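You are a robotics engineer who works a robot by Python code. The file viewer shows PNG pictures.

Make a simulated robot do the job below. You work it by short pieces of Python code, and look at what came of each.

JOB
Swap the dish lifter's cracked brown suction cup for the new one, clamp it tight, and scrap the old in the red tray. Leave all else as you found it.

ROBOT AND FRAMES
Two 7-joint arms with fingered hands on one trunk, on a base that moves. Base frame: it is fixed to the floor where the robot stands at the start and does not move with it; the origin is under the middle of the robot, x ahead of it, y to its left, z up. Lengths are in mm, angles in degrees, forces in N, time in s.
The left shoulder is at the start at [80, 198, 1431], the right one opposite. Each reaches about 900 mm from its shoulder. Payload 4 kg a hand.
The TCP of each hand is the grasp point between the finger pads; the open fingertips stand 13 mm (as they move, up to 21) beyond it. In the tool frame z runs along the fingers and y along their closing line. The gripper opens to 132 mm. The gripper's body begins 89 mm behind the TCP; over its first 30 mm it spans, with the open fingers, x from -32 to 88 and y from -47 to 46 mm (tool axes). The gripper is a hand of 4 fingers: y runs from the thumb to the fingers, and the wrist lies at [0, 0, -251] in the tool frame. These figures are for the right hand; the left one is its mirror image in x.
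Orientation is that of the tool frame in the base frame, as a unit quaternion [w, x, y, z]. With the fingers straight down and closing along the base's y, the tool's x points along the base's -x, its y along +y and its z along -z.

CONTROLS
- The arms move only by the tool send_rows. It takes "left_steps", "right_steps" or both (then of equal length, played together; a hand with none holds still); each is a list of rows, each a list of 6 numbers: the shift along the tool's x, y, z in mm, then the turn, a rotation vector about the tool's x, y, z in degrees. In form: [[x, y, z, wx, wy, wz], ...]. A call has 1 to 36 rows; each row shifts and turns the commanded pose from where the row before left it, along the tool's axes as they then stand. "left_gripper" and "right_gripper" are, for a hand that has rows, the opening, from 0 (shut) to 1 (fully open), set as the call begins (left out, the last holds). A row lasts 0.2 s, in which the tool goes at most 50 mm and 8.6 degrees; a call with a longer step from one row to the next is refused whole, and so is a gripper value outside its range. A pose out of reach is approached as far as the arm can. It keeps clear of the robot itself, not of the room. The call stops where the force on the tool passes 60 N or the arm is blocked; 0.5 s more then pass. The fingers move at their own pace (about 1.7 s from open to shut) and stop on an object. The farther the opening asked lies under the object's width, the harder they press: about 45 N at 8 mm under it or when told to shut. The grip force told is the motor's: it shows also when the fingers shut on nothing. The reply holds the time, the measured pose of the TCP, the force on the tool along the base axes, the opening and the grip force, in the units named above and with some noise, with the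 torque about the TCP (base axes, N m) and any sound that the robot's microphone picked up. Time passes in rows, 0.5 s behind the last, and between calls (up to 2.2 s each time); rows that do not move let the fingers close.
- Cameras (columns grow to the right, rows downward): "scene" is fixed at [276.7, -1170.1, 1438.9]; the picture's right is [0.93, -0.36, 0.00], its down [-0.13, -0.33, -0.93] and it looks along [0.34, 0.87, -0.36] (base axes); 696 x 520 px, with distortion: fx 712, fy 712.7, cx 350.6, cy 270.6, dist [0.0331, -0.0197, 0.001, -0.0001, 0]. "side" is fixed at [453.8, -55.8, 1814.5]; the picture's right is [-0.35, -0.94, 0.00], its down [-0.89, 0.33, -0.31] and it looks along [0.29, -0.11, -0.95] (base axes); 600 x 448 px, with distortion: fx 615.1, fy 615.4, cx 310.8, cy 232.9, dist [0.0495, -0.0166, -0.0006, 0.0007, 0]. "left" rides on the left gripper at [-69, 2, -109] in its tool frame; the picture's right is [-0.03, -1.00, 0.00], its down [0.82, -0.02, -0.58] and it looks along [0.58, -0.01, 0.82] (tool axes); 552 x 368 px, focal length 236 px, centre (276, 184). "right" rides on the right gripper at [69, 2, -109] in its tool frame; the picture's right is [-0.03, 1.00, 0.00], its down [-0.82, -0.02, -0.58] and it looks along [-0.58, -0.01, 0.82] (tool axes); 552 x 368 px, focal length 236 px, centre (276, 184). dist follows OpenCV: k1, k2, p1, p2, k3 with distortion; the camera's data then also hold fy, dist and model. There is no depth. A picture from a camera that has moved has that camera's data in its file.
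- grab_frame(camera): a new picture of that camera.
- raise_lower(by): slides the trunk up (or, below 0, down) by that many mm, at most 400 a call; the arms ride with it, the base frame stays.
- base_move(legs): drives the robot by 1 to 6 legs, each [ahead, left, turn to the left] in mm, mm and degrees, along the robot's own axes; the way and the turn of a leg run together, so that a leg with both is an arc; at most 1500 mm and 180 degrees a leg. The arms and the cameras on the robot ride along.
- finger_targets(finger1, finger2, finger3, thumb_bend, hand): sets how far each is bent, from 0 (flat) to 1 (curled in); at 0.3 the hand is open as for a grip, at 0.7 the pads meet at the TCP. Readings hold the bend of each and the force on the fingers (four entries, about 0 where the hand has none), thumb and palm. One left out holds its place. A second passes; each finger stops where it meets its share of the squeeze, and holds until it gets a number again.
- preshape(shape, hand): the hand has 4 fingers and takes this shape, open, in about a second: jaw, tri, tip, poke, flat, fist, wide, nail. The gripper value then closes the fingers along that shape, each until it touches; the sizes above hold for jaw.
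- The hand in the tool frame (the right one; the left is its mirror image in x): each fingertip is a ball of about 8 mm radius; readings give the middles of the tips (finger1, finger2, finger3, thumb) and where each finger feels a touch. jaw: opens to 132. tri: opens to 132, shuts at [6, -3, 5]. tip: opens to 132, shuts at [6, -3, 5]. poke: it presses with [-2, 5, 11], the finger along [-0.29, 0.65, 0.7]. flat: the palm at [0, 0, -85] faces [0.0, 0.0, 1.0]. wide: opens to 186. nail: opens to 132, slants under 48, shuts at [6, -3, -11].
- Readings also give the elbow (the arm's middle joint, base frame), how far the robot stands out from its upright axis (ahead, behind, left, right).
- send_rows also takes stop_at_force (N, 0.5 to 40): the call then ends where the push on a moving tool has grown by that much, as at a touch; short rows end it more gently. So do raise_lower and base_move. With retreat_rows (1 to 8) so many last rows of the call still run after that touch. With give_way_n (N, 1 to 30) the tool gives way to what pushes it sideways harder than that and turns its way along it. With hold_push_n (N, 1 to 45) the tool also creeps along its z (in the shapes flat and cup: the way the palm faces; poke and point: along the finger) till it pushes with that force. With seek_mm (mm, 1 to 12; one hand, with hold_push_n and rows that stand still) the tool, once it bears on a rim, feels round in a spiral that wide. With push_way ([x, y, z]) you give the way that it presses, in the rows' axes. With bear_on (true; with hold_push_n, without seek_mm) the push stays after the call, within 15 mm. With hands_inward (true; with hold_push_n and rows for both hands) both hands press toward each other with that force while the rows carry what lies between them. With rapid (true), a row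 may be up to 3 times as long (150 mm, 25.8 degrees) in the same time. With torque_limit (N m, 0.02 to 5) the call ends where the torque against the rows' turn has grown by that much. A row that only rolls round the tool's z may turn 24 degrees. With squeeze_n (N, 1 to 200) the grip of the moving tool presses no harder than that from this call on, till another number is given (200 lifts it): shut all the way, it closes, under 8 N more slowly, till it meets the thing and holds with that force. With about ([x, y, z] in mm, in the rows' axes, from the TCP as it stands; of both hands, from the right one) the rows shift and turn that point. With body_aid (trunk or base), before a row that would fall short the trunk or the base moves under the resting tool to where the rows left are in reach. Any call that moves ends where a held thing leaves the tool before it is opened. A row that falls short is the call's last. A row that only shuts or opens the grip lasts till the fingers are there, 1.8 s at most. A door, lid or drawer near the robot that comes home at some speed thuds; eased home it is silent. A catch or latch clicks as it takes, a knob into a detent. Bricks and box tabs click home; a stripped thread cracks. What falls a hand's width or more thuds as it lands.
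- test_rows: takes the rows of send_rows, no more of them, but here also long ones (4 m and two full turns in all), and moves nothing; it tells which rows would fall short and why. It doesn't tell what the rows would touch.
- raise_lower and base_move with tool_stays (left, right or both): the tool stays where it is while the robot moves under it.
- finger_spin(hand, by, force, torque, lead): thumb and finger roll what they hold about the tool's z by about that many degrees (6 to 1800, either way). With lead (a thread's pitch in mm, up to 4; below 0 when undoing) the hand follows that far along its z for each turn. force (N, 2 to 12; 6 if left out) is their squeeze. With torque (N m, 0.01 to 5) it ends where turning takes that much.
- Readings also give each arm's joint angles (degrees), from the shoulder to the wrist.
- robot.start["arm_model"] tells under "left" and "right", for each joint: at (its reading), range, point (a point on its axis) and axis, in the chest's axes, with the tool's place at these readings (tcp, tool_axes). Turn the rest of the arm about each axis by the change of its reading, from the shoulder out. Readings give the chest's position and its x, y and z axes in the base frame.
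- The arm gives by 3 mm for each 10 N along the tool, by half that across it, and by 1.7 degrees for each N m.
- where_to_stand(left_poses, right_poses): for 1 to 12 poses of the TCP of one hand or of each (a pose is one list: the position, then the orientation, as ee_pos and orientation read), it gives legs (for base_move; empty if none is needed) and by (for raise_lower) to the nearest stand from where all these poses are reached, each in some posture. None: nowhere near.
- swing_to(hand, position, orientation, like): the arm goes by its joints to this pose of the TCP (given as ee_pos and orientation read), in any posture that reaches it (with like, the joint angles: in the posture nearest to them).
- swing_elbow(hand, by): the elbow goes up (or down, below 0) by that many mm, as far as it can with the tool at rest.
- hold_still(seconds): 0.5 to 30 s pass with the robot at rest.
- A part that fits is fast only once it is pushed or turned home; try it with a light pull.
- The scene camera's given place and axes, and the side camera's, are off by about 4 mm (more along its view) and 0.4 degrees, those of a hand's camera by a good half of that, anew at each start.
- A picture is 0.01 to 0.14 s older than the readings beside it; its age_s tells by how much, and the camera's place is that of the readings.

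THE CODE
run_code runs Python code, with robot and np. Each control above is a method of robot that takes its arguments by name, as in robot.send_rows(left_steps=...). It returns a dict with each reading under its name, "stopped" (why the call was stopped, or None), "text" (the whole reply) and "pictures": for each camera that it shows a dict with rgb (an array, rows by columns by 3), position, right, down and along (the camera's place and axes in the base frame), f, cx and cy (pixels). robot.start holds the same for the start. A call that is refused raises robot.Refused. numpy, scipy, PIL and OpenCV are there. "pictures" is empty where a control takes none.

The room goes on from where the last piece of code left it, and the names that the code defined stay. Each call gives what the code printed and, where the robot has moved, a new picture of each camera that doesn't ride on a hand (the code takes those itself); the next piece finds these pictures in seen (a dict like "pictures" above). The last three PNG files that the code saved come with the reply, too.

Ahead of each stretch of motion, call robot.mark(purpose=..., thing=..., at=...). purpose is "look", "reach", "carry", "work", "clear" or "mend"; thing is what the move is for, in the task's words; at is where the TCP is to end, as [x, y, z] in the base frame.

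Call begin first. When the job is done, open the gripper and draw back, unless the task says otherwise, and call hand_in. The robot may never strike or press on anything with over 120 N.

Request:
begin()

```text
The code runs in /workdir/runs/start0.
time_s: 0.0
left_ee_pos: [571.0, 57.1, 1023.3]
left_orientation: [0.0, 0.0, 1.0, 0.0]
left_force: [0.7, 0.4, 0.3]
left_wrist_torque: [0.01, -0.01, -0.01]
left_gripper_width: 131.9
left_finger_force: 0.0
left_shape: jaw
left_bend: [0.3, 0.3, 0.3, 0.3]
left_finger forces: [0.1, 0.0, 0.0, 0.1, 0.1, 0.0]
left_fingertips: [[-17.1, 73.4, 4.8], [18.2, 74.0, 4.9], [18.0, -73.4, 5.6], [-18.0, -73.6, 5.8]]
left_joint angles: [-15.9, 28.8, 11.6, 74.9, 114.6, 154.2, -139.5]
left_elbow: [290.2, 138.0, 1177.2]
right_ee_pos: [378.2, -262.6, 1023.6]
right_orientation: [0.0, 0.0, 1.0, 0.001]
right_force: [0.6, 0.3, 0.4]
right_wrist_torque: [0.03, 0.02, 0.01]
right_gripper_width: 132.0
right_finger_force: 0.0
right_shape: jaw
right_bend: [0.3, 0.3, 0.3, 0.3]
right_finger forces: [0.0, 0.1, 0.1, 0.0, 0.1, 0.1]
right_fingertips: [[17.7, 74.1, 5.3], [-18.5, 73.9, 5.0], [-18.4, -74.5, 4.9], [17.9, -74.5, 4.3]]
right_joint angles: [12.0, -41.2, 73.6, 82.3, 116.0, 152.6, 13.9]
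right_elbow: [91.7, -199.0, 1181.8]
trunk travel left (down, up): [-840.0, 0.0]
robot x, y, heading: [-1.4, 2.3, 0.1]
stands out: [666.0, 275.0, 281.0, 344.0]
chest position: [4.3, -0.9, 1431.0]
chest axes: [[1.0, 0.0, -0.0021], [0.0, 1.0, 0.0005], [0.0021, -0.0005, 1.0]]
at 0 s; pictures: scene, side
```

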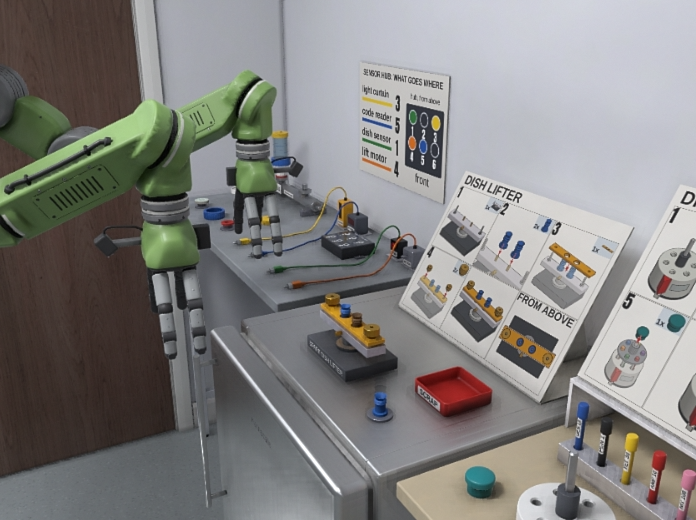

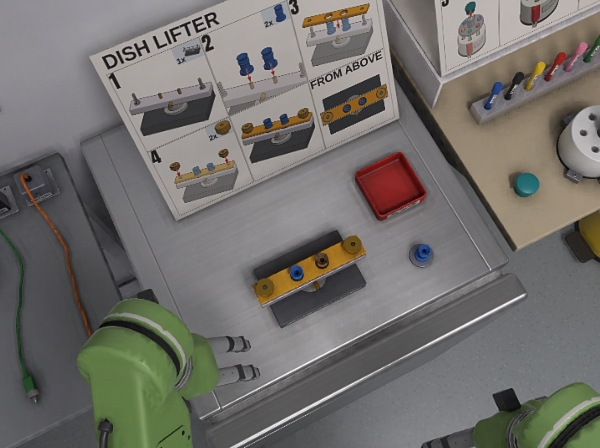

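```python
from PIL import Image
import cv2, os
print(robot.start.keys())
print(os.getcwd())
P=robot.start['pictures']
for k,v in P.items(): print(k,{a:b for a,b in v.items() if a!='rgb'})
def crop(rgb,box,s,name):
    im=Image.fromarray(rgb).crop(box); im=im.resize((int(im.width*s),int(im.height*s)),Image.LANCZOS); im.save(name)
crop(P['scene']['rgb'],(390,160,650,410),4,'a.png')
crop(P['side']['rgb'],(80,0,410,230),4,'b.png')
crop(P['scene']['rgb'],(290,280,510,440),5,'c.png')
print(robot.start['arm_model'])
```

```text
dict_keys(['stopped', 'text', 'time_s', 'left_ee_pos', 'left_orientation', 'left_force', 'left_wrist_torque', 'left_gripper_width', 'left_finger_force', 'left_shape', 'left_bend', 'left_finger forces', 'left_fingertips', 'left_joint angles', 'left_elbow', 'right_ee_pos', 'right_orientation', 'right_force', 'right_wrist_torque', 'right_gripper_width', 'right_finger_force', 'right_shape', 'right_bend', 'right_finger forces', 'right_fingertips', 'right_joint angles', 'right_elbow', 'trunk travel left (down, up)', 'robot x, y, heading', 'stands out', 'chest position', 'chest axes', 'pictures', 'arm_model'])
/workdir/runs/start0
scene {'position': array([  276.7, -1170.1,  1438.9]), 'right': array([ 0.932 , -0.3624,  0.    ]), 'down': array([-0.1301, -0.3346, -0.9333]), 'along': array([ 0.3383,  0.8699, -0.359 ]), 'f': 712.0, 'cx': 350.6, 'cy': 270.6, 'fy': 712.7, 'dist': array([ 0.0331, -0.0197,  0.001 , -0.0001,  0.    ]), 'model': 'radial', 'age_s': 0.085}
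right {'position': array([ 309.4, -259.3, 1132.7]), 'right': array([ 2.460e-02,  9.997e-01, -4.000e-04]), 'down': array([ 0.8166, -0.0198,  0.5768]), 'along': array([ 0.5766, -0.0144, -0.8169]), 'f': 236.4, 'cx': 276.0, 'cy': 184.0, 'age_s': 0.072}
left {'position': array([ 640. ,   58.7, 1132.5]), 'right': array([ 2.680e-02, -9.997e-01, -1.000e-04]), 'down': array([-0.8158, -0.022 ,  0.5779]), 'along': array([-0.5777, -0.0153, -0.8161]), 'f': 236.4, 'cx': 276.0, 'cy': 184.0, 'age_s': 0.076}
side {'position': array([ 453.8,  -55.8, 1814.5]), 'right': array([-0.3479, -0.9375,  0.    ]), 'down': array([-0.8908,  0.3305, -0.3119]), 'along': array([ 0.2924, -0.1085, -0.9501]), 'f': 615.1, 'cx': 310.8, 'cy': 232.9, 'fy': 615.4, 'dist': array([ 0.0495, -0.0166, -0.0006,  0.0007,  0.    ]), 'model': 'radial', 'age_s': 0.088}
{'left': {'at': [-15.88, 28.78, 11.59, 74.85, 114.57, 154.22, -139.54], 'range': [[-107.0, 107.0], [-66.0, 124.0], [-26.0, 95.0], [2.0, 147.0], [-164.0, 164.0], [-164.0, 164.0], [-172.0, 172.0]], 'point': [[76.8, 198.4, 100.2], [77.0, 198.3, 0.2], [155.1, 176.1, -146.8], [286.3, 138.8, -251.2], [386.0, 110.4, -241.9], [566.4, 59.1, -153.2], [566.6, 59.0, -223.2]], 'axis': [[-0.0021, 0.0005, 1.0], [-0.2736, -0.9618, 0.0], [-0.2736, -0.9618, 0.0], [-0.2736, -0.9618, 0.0], [-0.8693, 0.2473, -0.428], [-0.6604, 0.5623, 0.4977], [-0.0032, 0.0007, 1.0]], 'slides': [False, False, False, False, False, False, False], 'tcp': [567.2, 58.9, -404.5], 'tool_axes': [[-1.0, -0.0001, -0.0032], [-0.0001, 1.0, -0.0007], [0.0032, -0.0007, -1.0]]}, 'right': {'at': [12.04, -41.19, 73.57, 82.26, 115.96, 152.64, 13.9], 'range': [[-107.0, 107.0], [-66.0, 124.0], [-26.0, 95.0], [2.0, 147.0], [-164.0, 164.0], [-164.0, 164.0], [-172.0, 172.0]], 'point': [[76.8, -196.7, 100.5], [77.0, -196.8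, 0.4], [-30.9, -173.7, -126.2], [87.1, -198.9, -248.5], [188.6, -220.6, -240.3], [372.8, -259.9, -153.4], [373.1, -259.9, -223.4]], 'axis': [[0.0021, -0.0005, -1.0], [-0.2087, -0.978, 0.0001], [-0.2087, -0.978, 0.0001], [-0.2087, -0.978, 0.0001], [0.8881, -0.1894, 0.4188], [0.8422, 0.2079, -0.4975], [0.0033, -0.0006, -1.0]], 'slides': [False, False, False, False, False, False, False], 'tcp': [373.7, -260.0, -404.7], 'tool_axes': [[-1.0, -0.0002, -0.0033], [-0.0002, 1.0, -0.0006], [0.0033, -0.0006, -1.0]]}}
at 0 s; pictures: a.png, b.png, c.png
```

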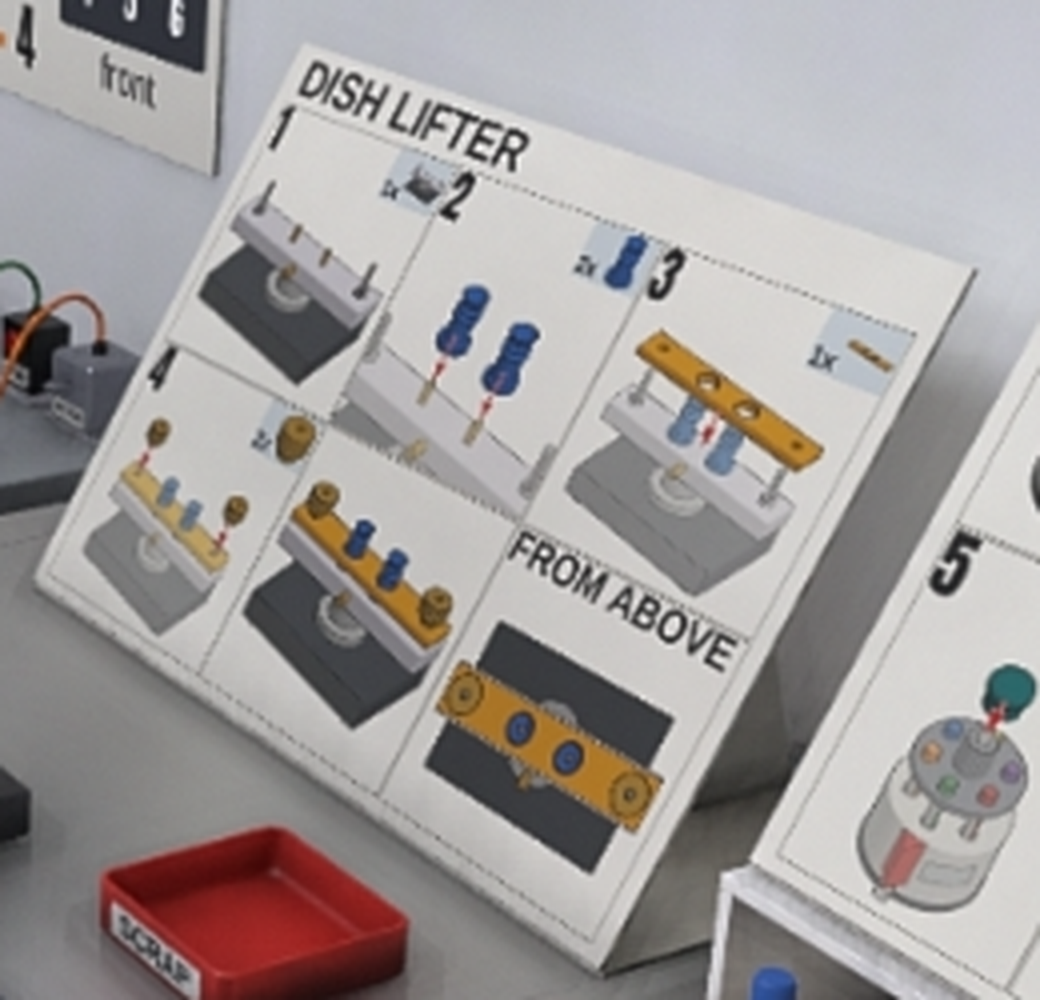

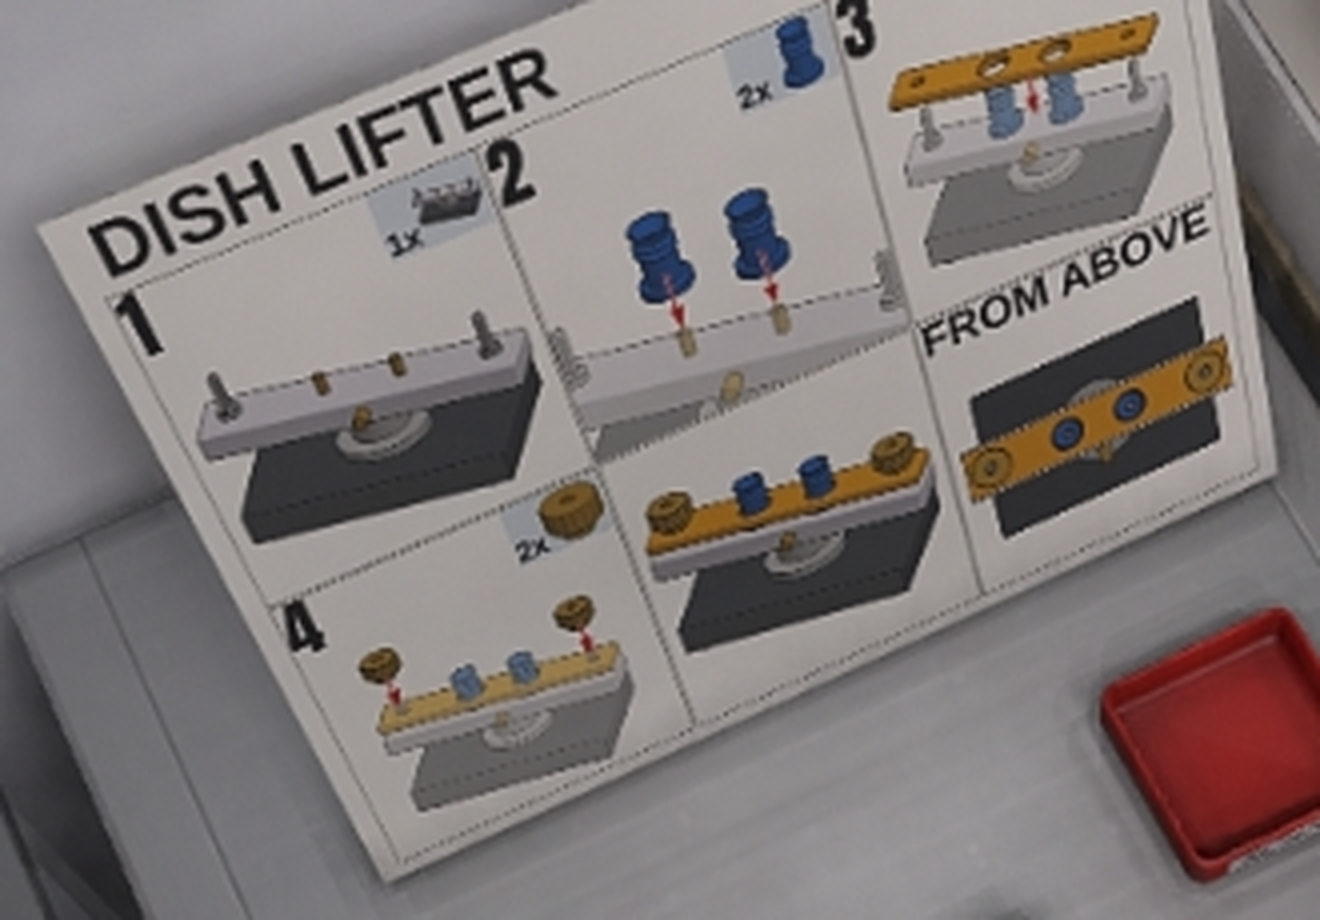

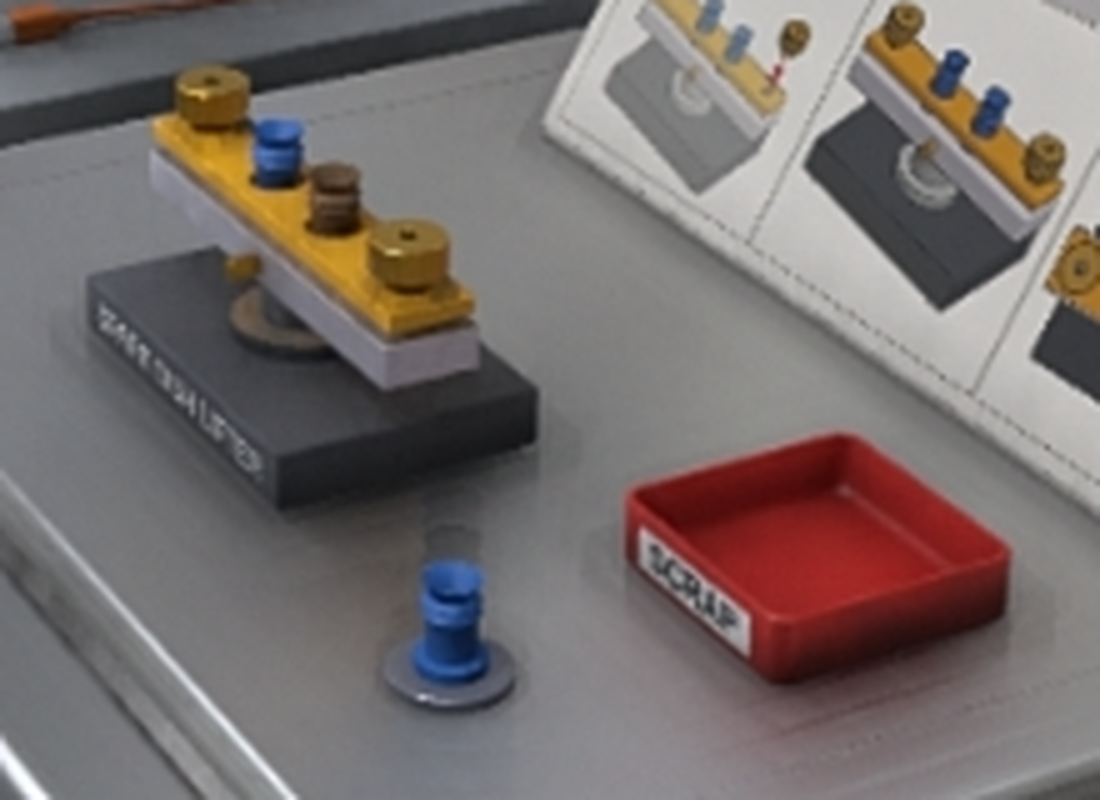

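```python
def stack(cam,n=8):
    L=[]
    for i in range(n):
        r=robot.grab_frame(camera=cam); p=r['pictures'][cam]; L.append(p['rgb'].astype(float))
    p=dict(p); p['rgb']=np.clip(np.mean(L,0),0,255).round().astype(np.uint8); return p
S=stack('scene'); D=stack('side')
print(robot.grab_frame(camera='side')['text'])
crop(D['rgb'],(240,215,380,335),8,'a.png')
crop(S['rgb'],(300,285,410,385),10,'b.png')
R0=stack('right',3);L0=stack('left',3)
Image.fromarray(np.vstack([R0['rgb'],L0['rgb']])).resize((1104,1472),Image.LANCZOS).save('c.png')
```

```text
taken
at 0 s; pictures: a.png, b.png, c.png
```

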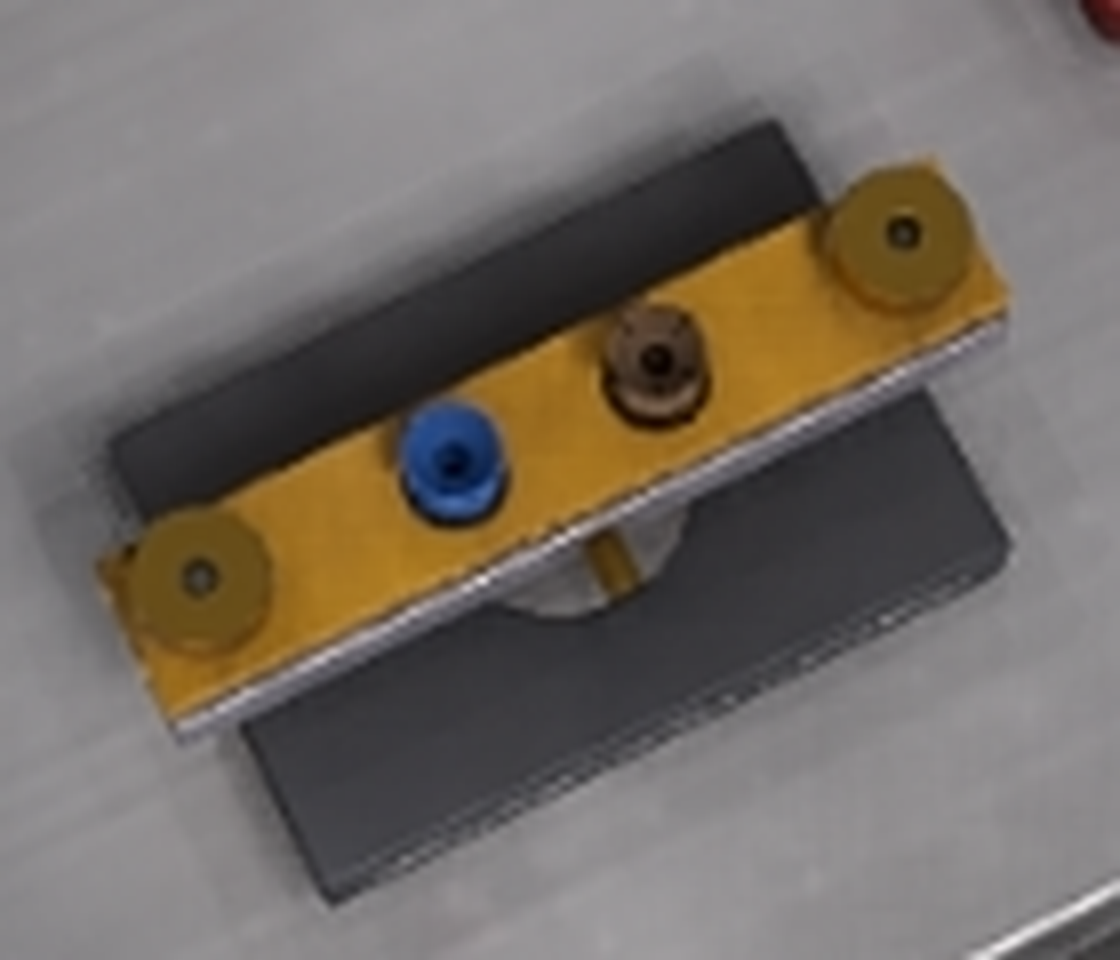

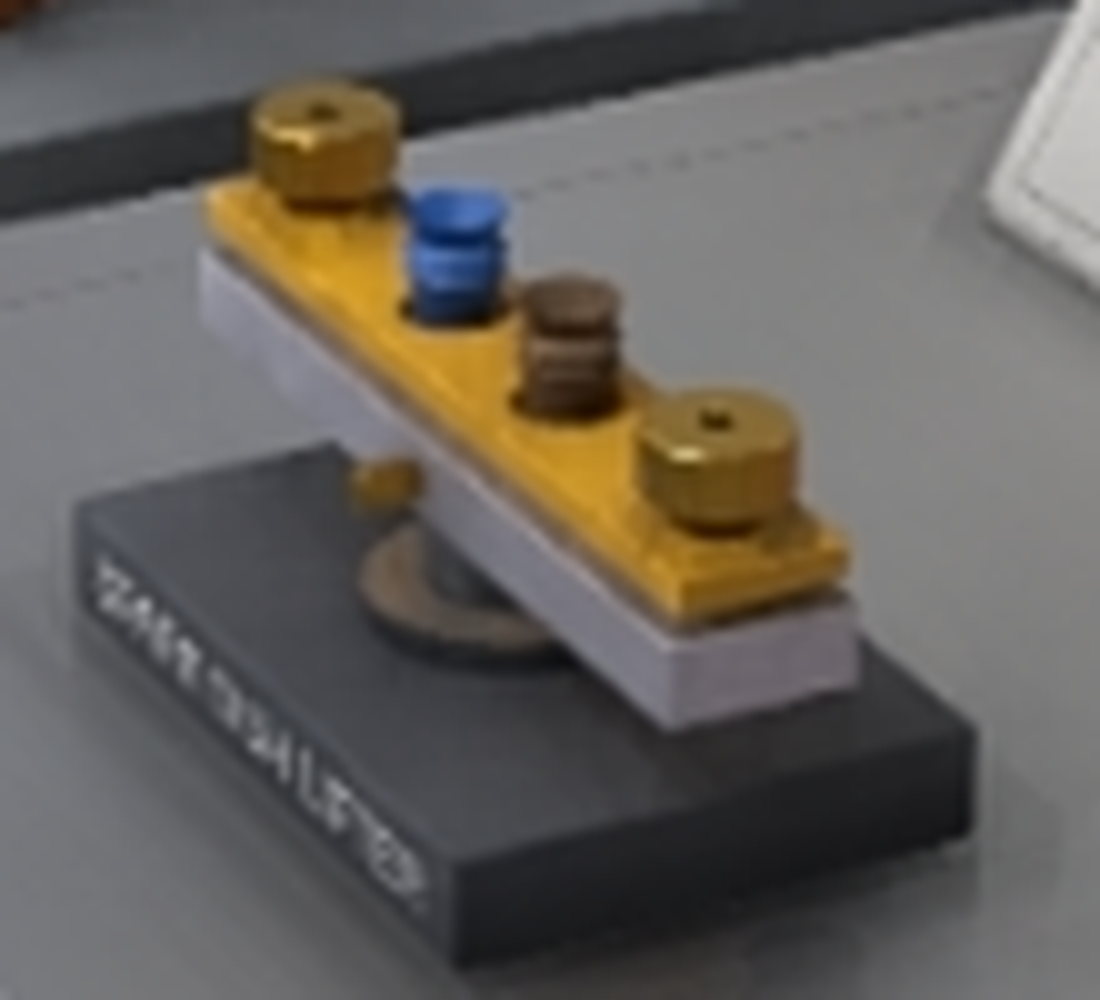

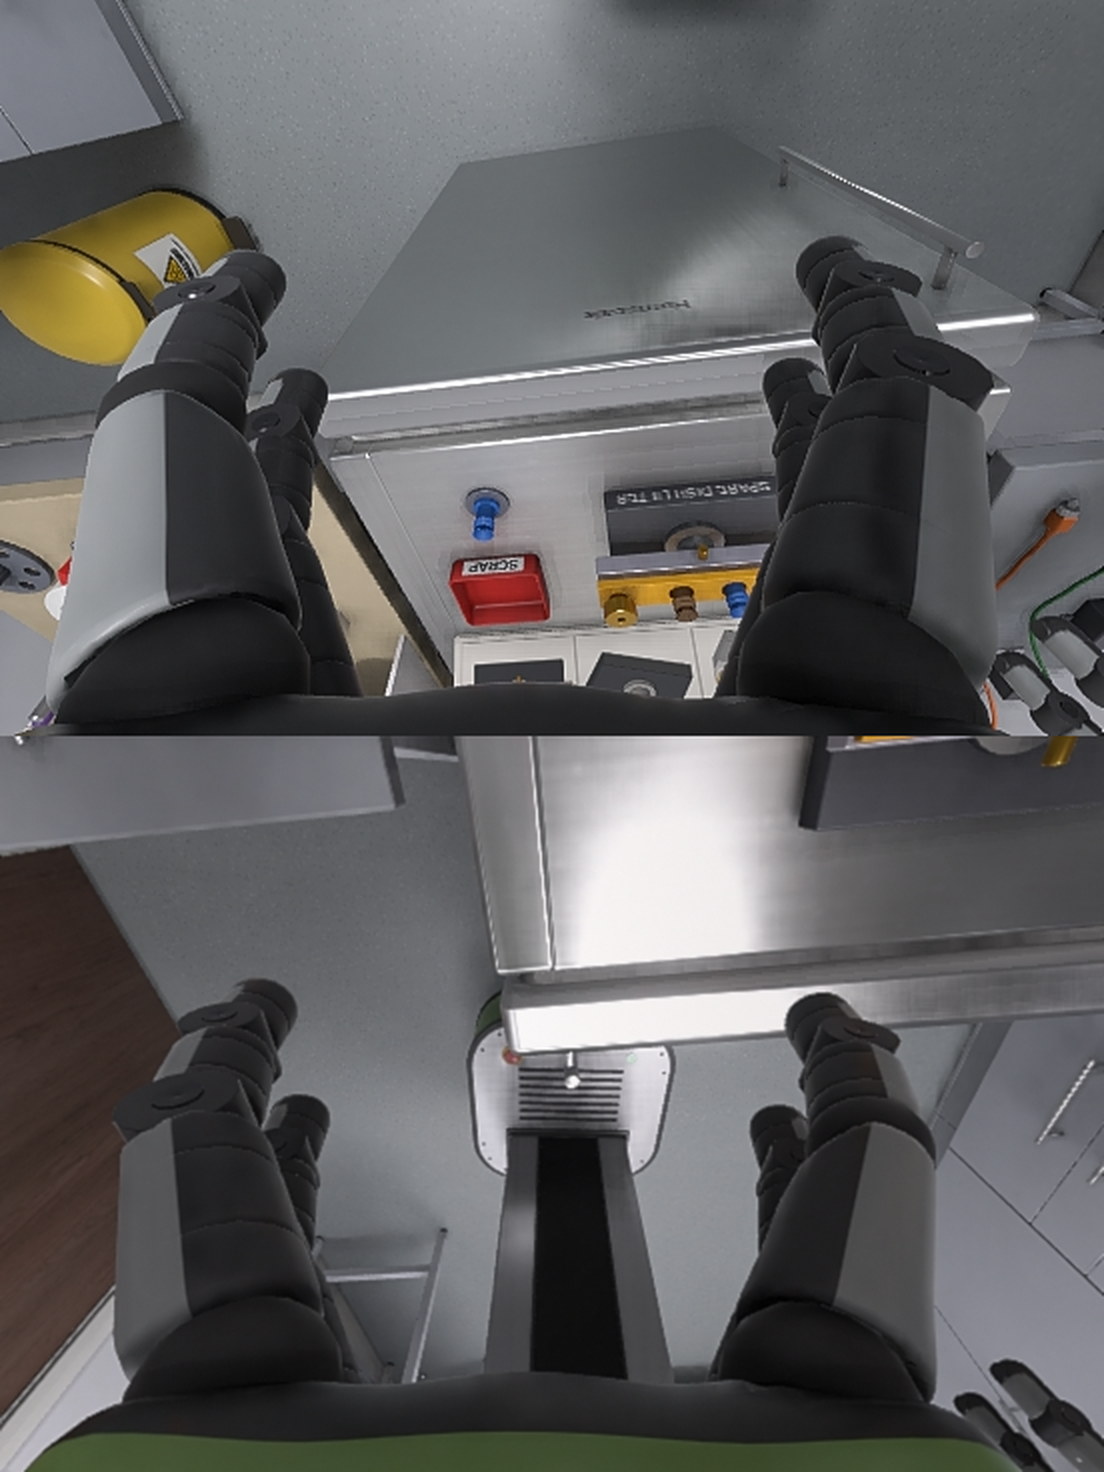

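```python
from scipy.spatial.transform import Rotation as Rot
from scipy.optimize import least_squares
np.set_printoptions(precision=2,suppress=True,linewidth=150)
def ray(p,u,v):
    fy=p.get('fy',p['f'])
    if 'dist' in p:
        K=np.array([[p['f'],0,p['cx']],[0,fy,p['cy']],[0,0,1.]])
        x,y=cv2.undistortPoints(np.array([[[u,v]]],float),K,np.array(p['dist'],float))[0,0]
    else: x=(u-p['cx'])/p['f']; y=(v-p['cy'])/fy
    d=np.array(p['along'])+x*np.array(p['right'])+y*np.array(p['down']); return np.array(p['position']),d/np.linalg.norm(d)
def proj(p,X):
    X=np.atleast_2d(X)-p['position']; z=X@p['along']; x=X@p['right']/z; y=X@p['down']/z
    if 'dist' in p:
        k1,k2,p1,p2,k3=p['dist']; r2=x*x+y*y; k=1+k1*r2+k2*r2**2+k3*r2**3
        x,y=x*k+2*p1*x*y+p2*(r2+2*x*x), y*k+p1*(r2+2*y*y)+2*p2*x*y
    return np.stack([p['f']*x+p['cx'],p.get('fy',p['f'])*y+p['cy']],-1).squeeze()
def tri(*obs):
    A=np.zeros((3,3));b=np.zeros(3);rs=[]
    for p,u,v in obs:
        o,d=ray(p,u,v);M=np.eye(3)-np.outer(d,d);A+=M;b+=M@o;rs.append((o,M))
    X=np.linalg.solve(A,b); return X,[round(float(np.linalg.norm(M@(X-o))),1) for o,M in rs]
def onz(p,u,v,z):
    o,d=ray(p,u,v); return o+d*(z-o[2])/d[2]
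d=lambda x,y:(D,240+x/8,215+y/8); s=lambda x,y:(S,300+x/10,285+y/10)
pts={'nutL':(d(200,577),s(323,110)),'nutR':(d(903,232),s(716,420)),'blue':(d(451,452),s(459,207)),'brown':(d(656,350),s(571,295)),
'barFR':(d(1012,300),s(680,590)),'barBR':(d(935,155),s(848,545)),'barFL':(d(172,714),s(205,190)),
'baseFR':(d(1012,545),s(455,862)),'baseFL':(d(330,892),s(78,505)),'baseBR':(d(775,118),s(975,720))}
for k,v in pts.items(): print(k,*tri(*v))
crop(D['rgb'],(345,140,455,280),8,'a.png')
crop(S['rgb'],(355,355,505,430),8,'b.png')
crop(R0['rgb'],(210,230,400,330),6,'c.png')
```

```text
nutL [670.02 -64.73 938.79] [1.4, 1.4]
nutR [ 686.1  -208.73  939.07] [1.0, 1.0]
blue [ 676.29 -115.59  939.69] [1.7, 1.7]
brown [ 680.83 -157.54  940.23] [1.3, 1.3]
barFR [ 672.05 -226.68  919.35] [1.4, 1.4]
barBR [ 703.28 -223.41  920.29] [1.0, 1.0]
barFL [651.89 -51.68 920.76] [1.4, 1.4]
baseFR [ 637.07 -216.88  872.15] [1.4, 1.4]
baseFL [620.3  -68.82 871.1 ] [2.2, 2.2]
baseBR [ 735.24 -205.    873.14] [1.3, 1.3]
at 0 s; pictures: a.png, b.png, c.png
```

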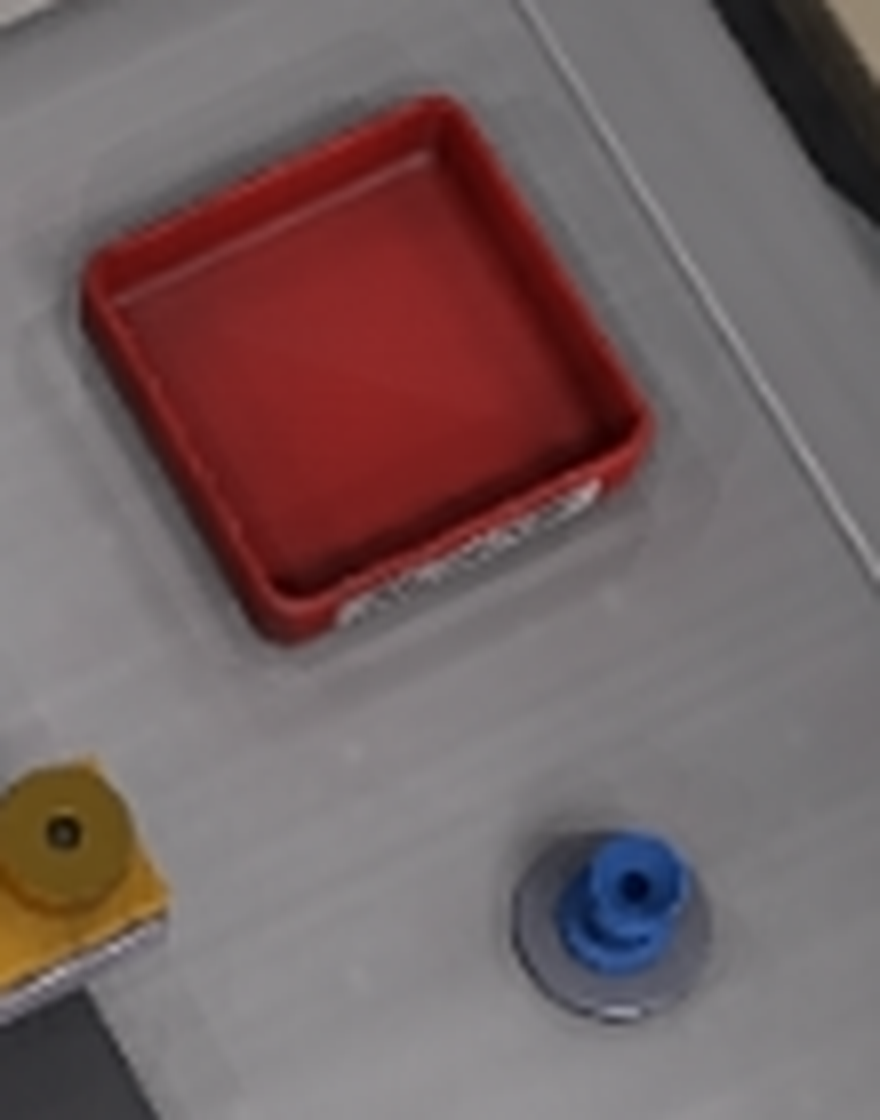

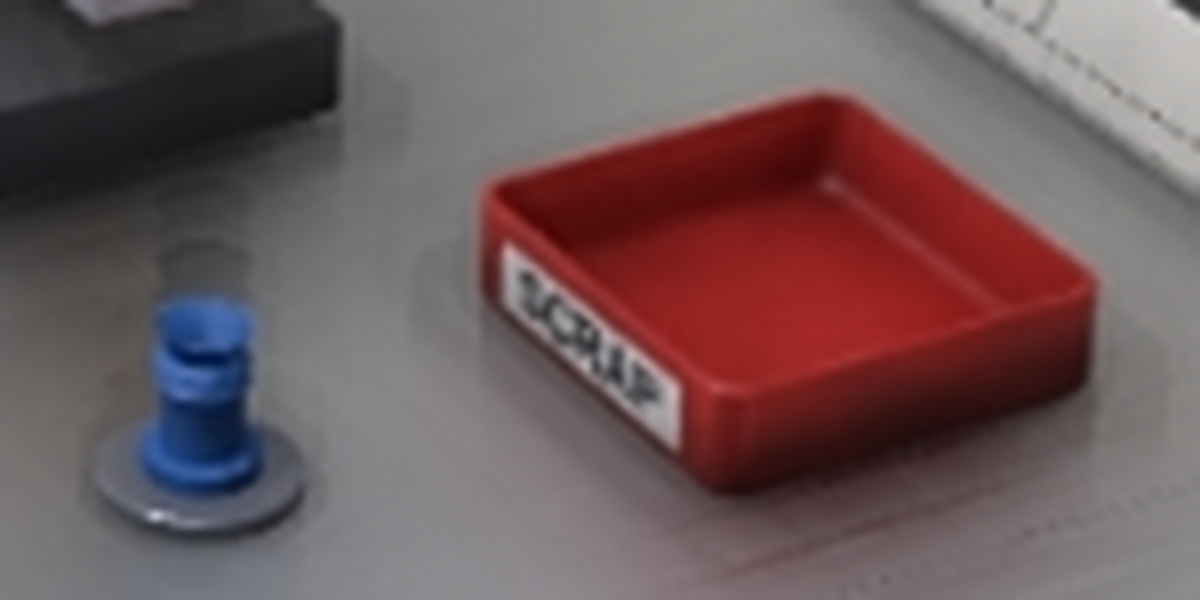

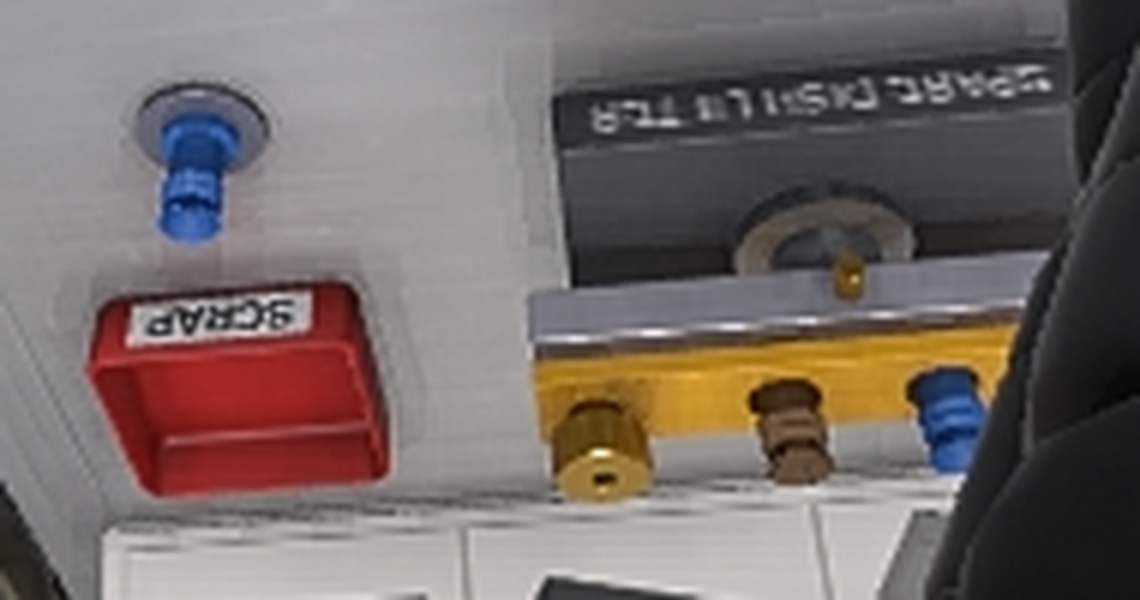

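```python
d2=lambda x,y:(D,345+x/8,140+y/8); s2=lambda x,y:(S,355+x/8,355+y/8); r2=lambda x,y:(R0,210+x/6,230+y/6)
print('newtop',*tri(d2(638,876),s2(205,320))); print('newtop3',*tri(d2(638,876),s2(205,320),r2(190,222)))
print('disc',*tri(d2(611,922),s2(199,467)))
print('nutR3',*tri(*pts['nutR'],r2(603,479))); print('brown3',*tri(*pts['brown'],r2(803,463)))
for k,a,b in [('trayFL',(283,612),(485,190)),('trayFR',(648,425),(722,392)),('trayBR',(445,98),(1095,285)),('trayBL',(88,275),(830,92))]:
    print(k,*tri(d2(*a),s2(*b)))
print('base bottom',onz(*s(455,968),852), onz(*s(455,862),872))
print('tray bottom',onz(*s2(724,492),852))
# sign
print('sign',onz(D,177,220,852),onz(D,399,119,852),onz(S,400,305,852),onz(S,540,403,852))
print('signtopL',*tri((D,90,56),(S,466,171)))
print('fridge top',onz(D,220,410,852),onz(D,497,267,852),onz(D,82,143,852))
# sizes
print('nut dia',(270-130)/8/615*np.dot(np.array([670,-65,939])-D['position'],D['along']), 165/10/712*np.dot(np.array([686,-209,939])-S['position'],S['along']))
print('scale scene',np.dot(np.array([681,-157,939])-S['position'],S['along'])/712/10, np.dot(np.array([630,-320,880])-S['position'],S['along'])/712/8)
```

```text
newtop [ 653.49 -321.49  882.85] [1.3, 1.3]
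newtop3 [ 653.1  -323.62  885.17] [3.3, 0.9, 2.9]
disc [ 653.   -321.38  851.24] [1.2, 1.2]
nutR3 [ 685.82 -211.41  941.47] [3.5, 0.8, 3.5]
brown3 [ 680.77 -159.9   941.53] [3.2, 0.5, 2.9]
trayFL [ 732.3  -279.72  871.9 ] [1.5, 1.5]
trayFR [ 741.63 -364.33  873.08] [0.5, 0.5]
trayBR [ 826.   -354.98  872.1 ] [1.0, 1.0]
trayBL [ 815.25 -270.03  872.37] [1.6, 1.6]
base bottom [ 638.96 -215.64  852.  ] [ 638.71 -216.42  872.  ]
tray bottom [ 741.97 -365.54  852.  ]
sign [848.09  34.11 852.  ] [ 892.71 -383.03  852.  ] [852.91  33.58 852.  ] [ 896.29 -384.21  852.  ]
signtopL [ 998.76   50.79 1113.52] [0.1, 0.1]
fridge top [535.53  59.08 852.  ] [ 591.56 -426.57  852.  ] [1038.9   146.27  852.  ]
nut dia 25.496721178861787 26.742773132022474
scale scene 0.1681930449438202 0.18603730337078653
at 0 s; pictures: none, as the robot has not moved
```

```python
def Rz(a): return Rot.from_euler('z',a,degrees=True)
R_down=Rot.from_quat([0,1,0,0])  # xyzw
def ori(yaw): return Rz(yaw)*R_down
def q(R): x,y,z,w=R.as_quat(); return [float(w),float(x),float(y),float(z)]
def fromq(qq): return Rot.from_quat([qq[1],qq[2],qq[3],qq[0]])
YAW=96.4
print(ori(YAW).as_matrix())
Q=q(ori(YAW))
Lp=[[670,-68,935]+Q,[670,-68,1000]+Q,[678,-140,920]+Q,[678,-140,990]+Q,[660,10,860]+Q,[660,60,1000]+Q]
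Rp=[[686,-212,935]+Q,[686,-212,1010]+Q,[681,-160,930]+Q,[779,-320,890]+Q,[779,-320,980]+Q,[653,-324,875]+Q,[690,-265,860]+Q]
print(robot.where_to_stand(left_poses=Lp,right_poses=Rp))
# base front edge in left camera
print(onz(L0,572/2,(1050-736)/2,200),onz(L0,470/2,(1090-736)/2,200),onz(L0,675/2,(1090-736)/2,200))
print('door top',onz(L0,510/2,(1050-736)/2,850), onz(D,528,294,850), onz(D,212,447,850))
print('handle',tri((L0,572/2,(1080-736)/2),(R0,975/2,248/2)))
print('door bottom',onz(R0,462/2,163/2,50),onz(R0,712/2,127/2,50))
crop(L0['rgb'],(200,90,380,260),5,'a.png')
crop(S['rgb'],(130,190,310,370),6,'b.png')
crop(D['rgb'],(180,310,290,410),8,'c.png')
```

```text
[[ 0.11 -0.99  0.  ]
 [-0.99 -0.11  0.  ]
 [-0.    0.   -1.  ]]
{'stopped': None, 'text': 'legs: [[150.0, -225.0, 0.0], [0.0, 0.0, 15.0]]\nby: -100.0', 'legs': [[150.0, -225.0, 0.0], [0.0, 0.0, 15.0]], 'by': -100.0, 'pictures': {}}
[128.99   0.48 200.  ] [ 15.28 236.35 200.  ] [  28.32 -248.75  200.  ]
door top [484.06  83.05 850.  ] [ 534.89 -453.69  850.  ] [490.17  86.01 850.  ]
handle (array([438.72,  36.34, 812.44]), [1.5, 1.5])
door bottom [ 530.47 -458.31   50.  ] [473.78  66.18  50.  ]
at 0 s; pictures: scene, side, a.png, b.png, c.png
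```

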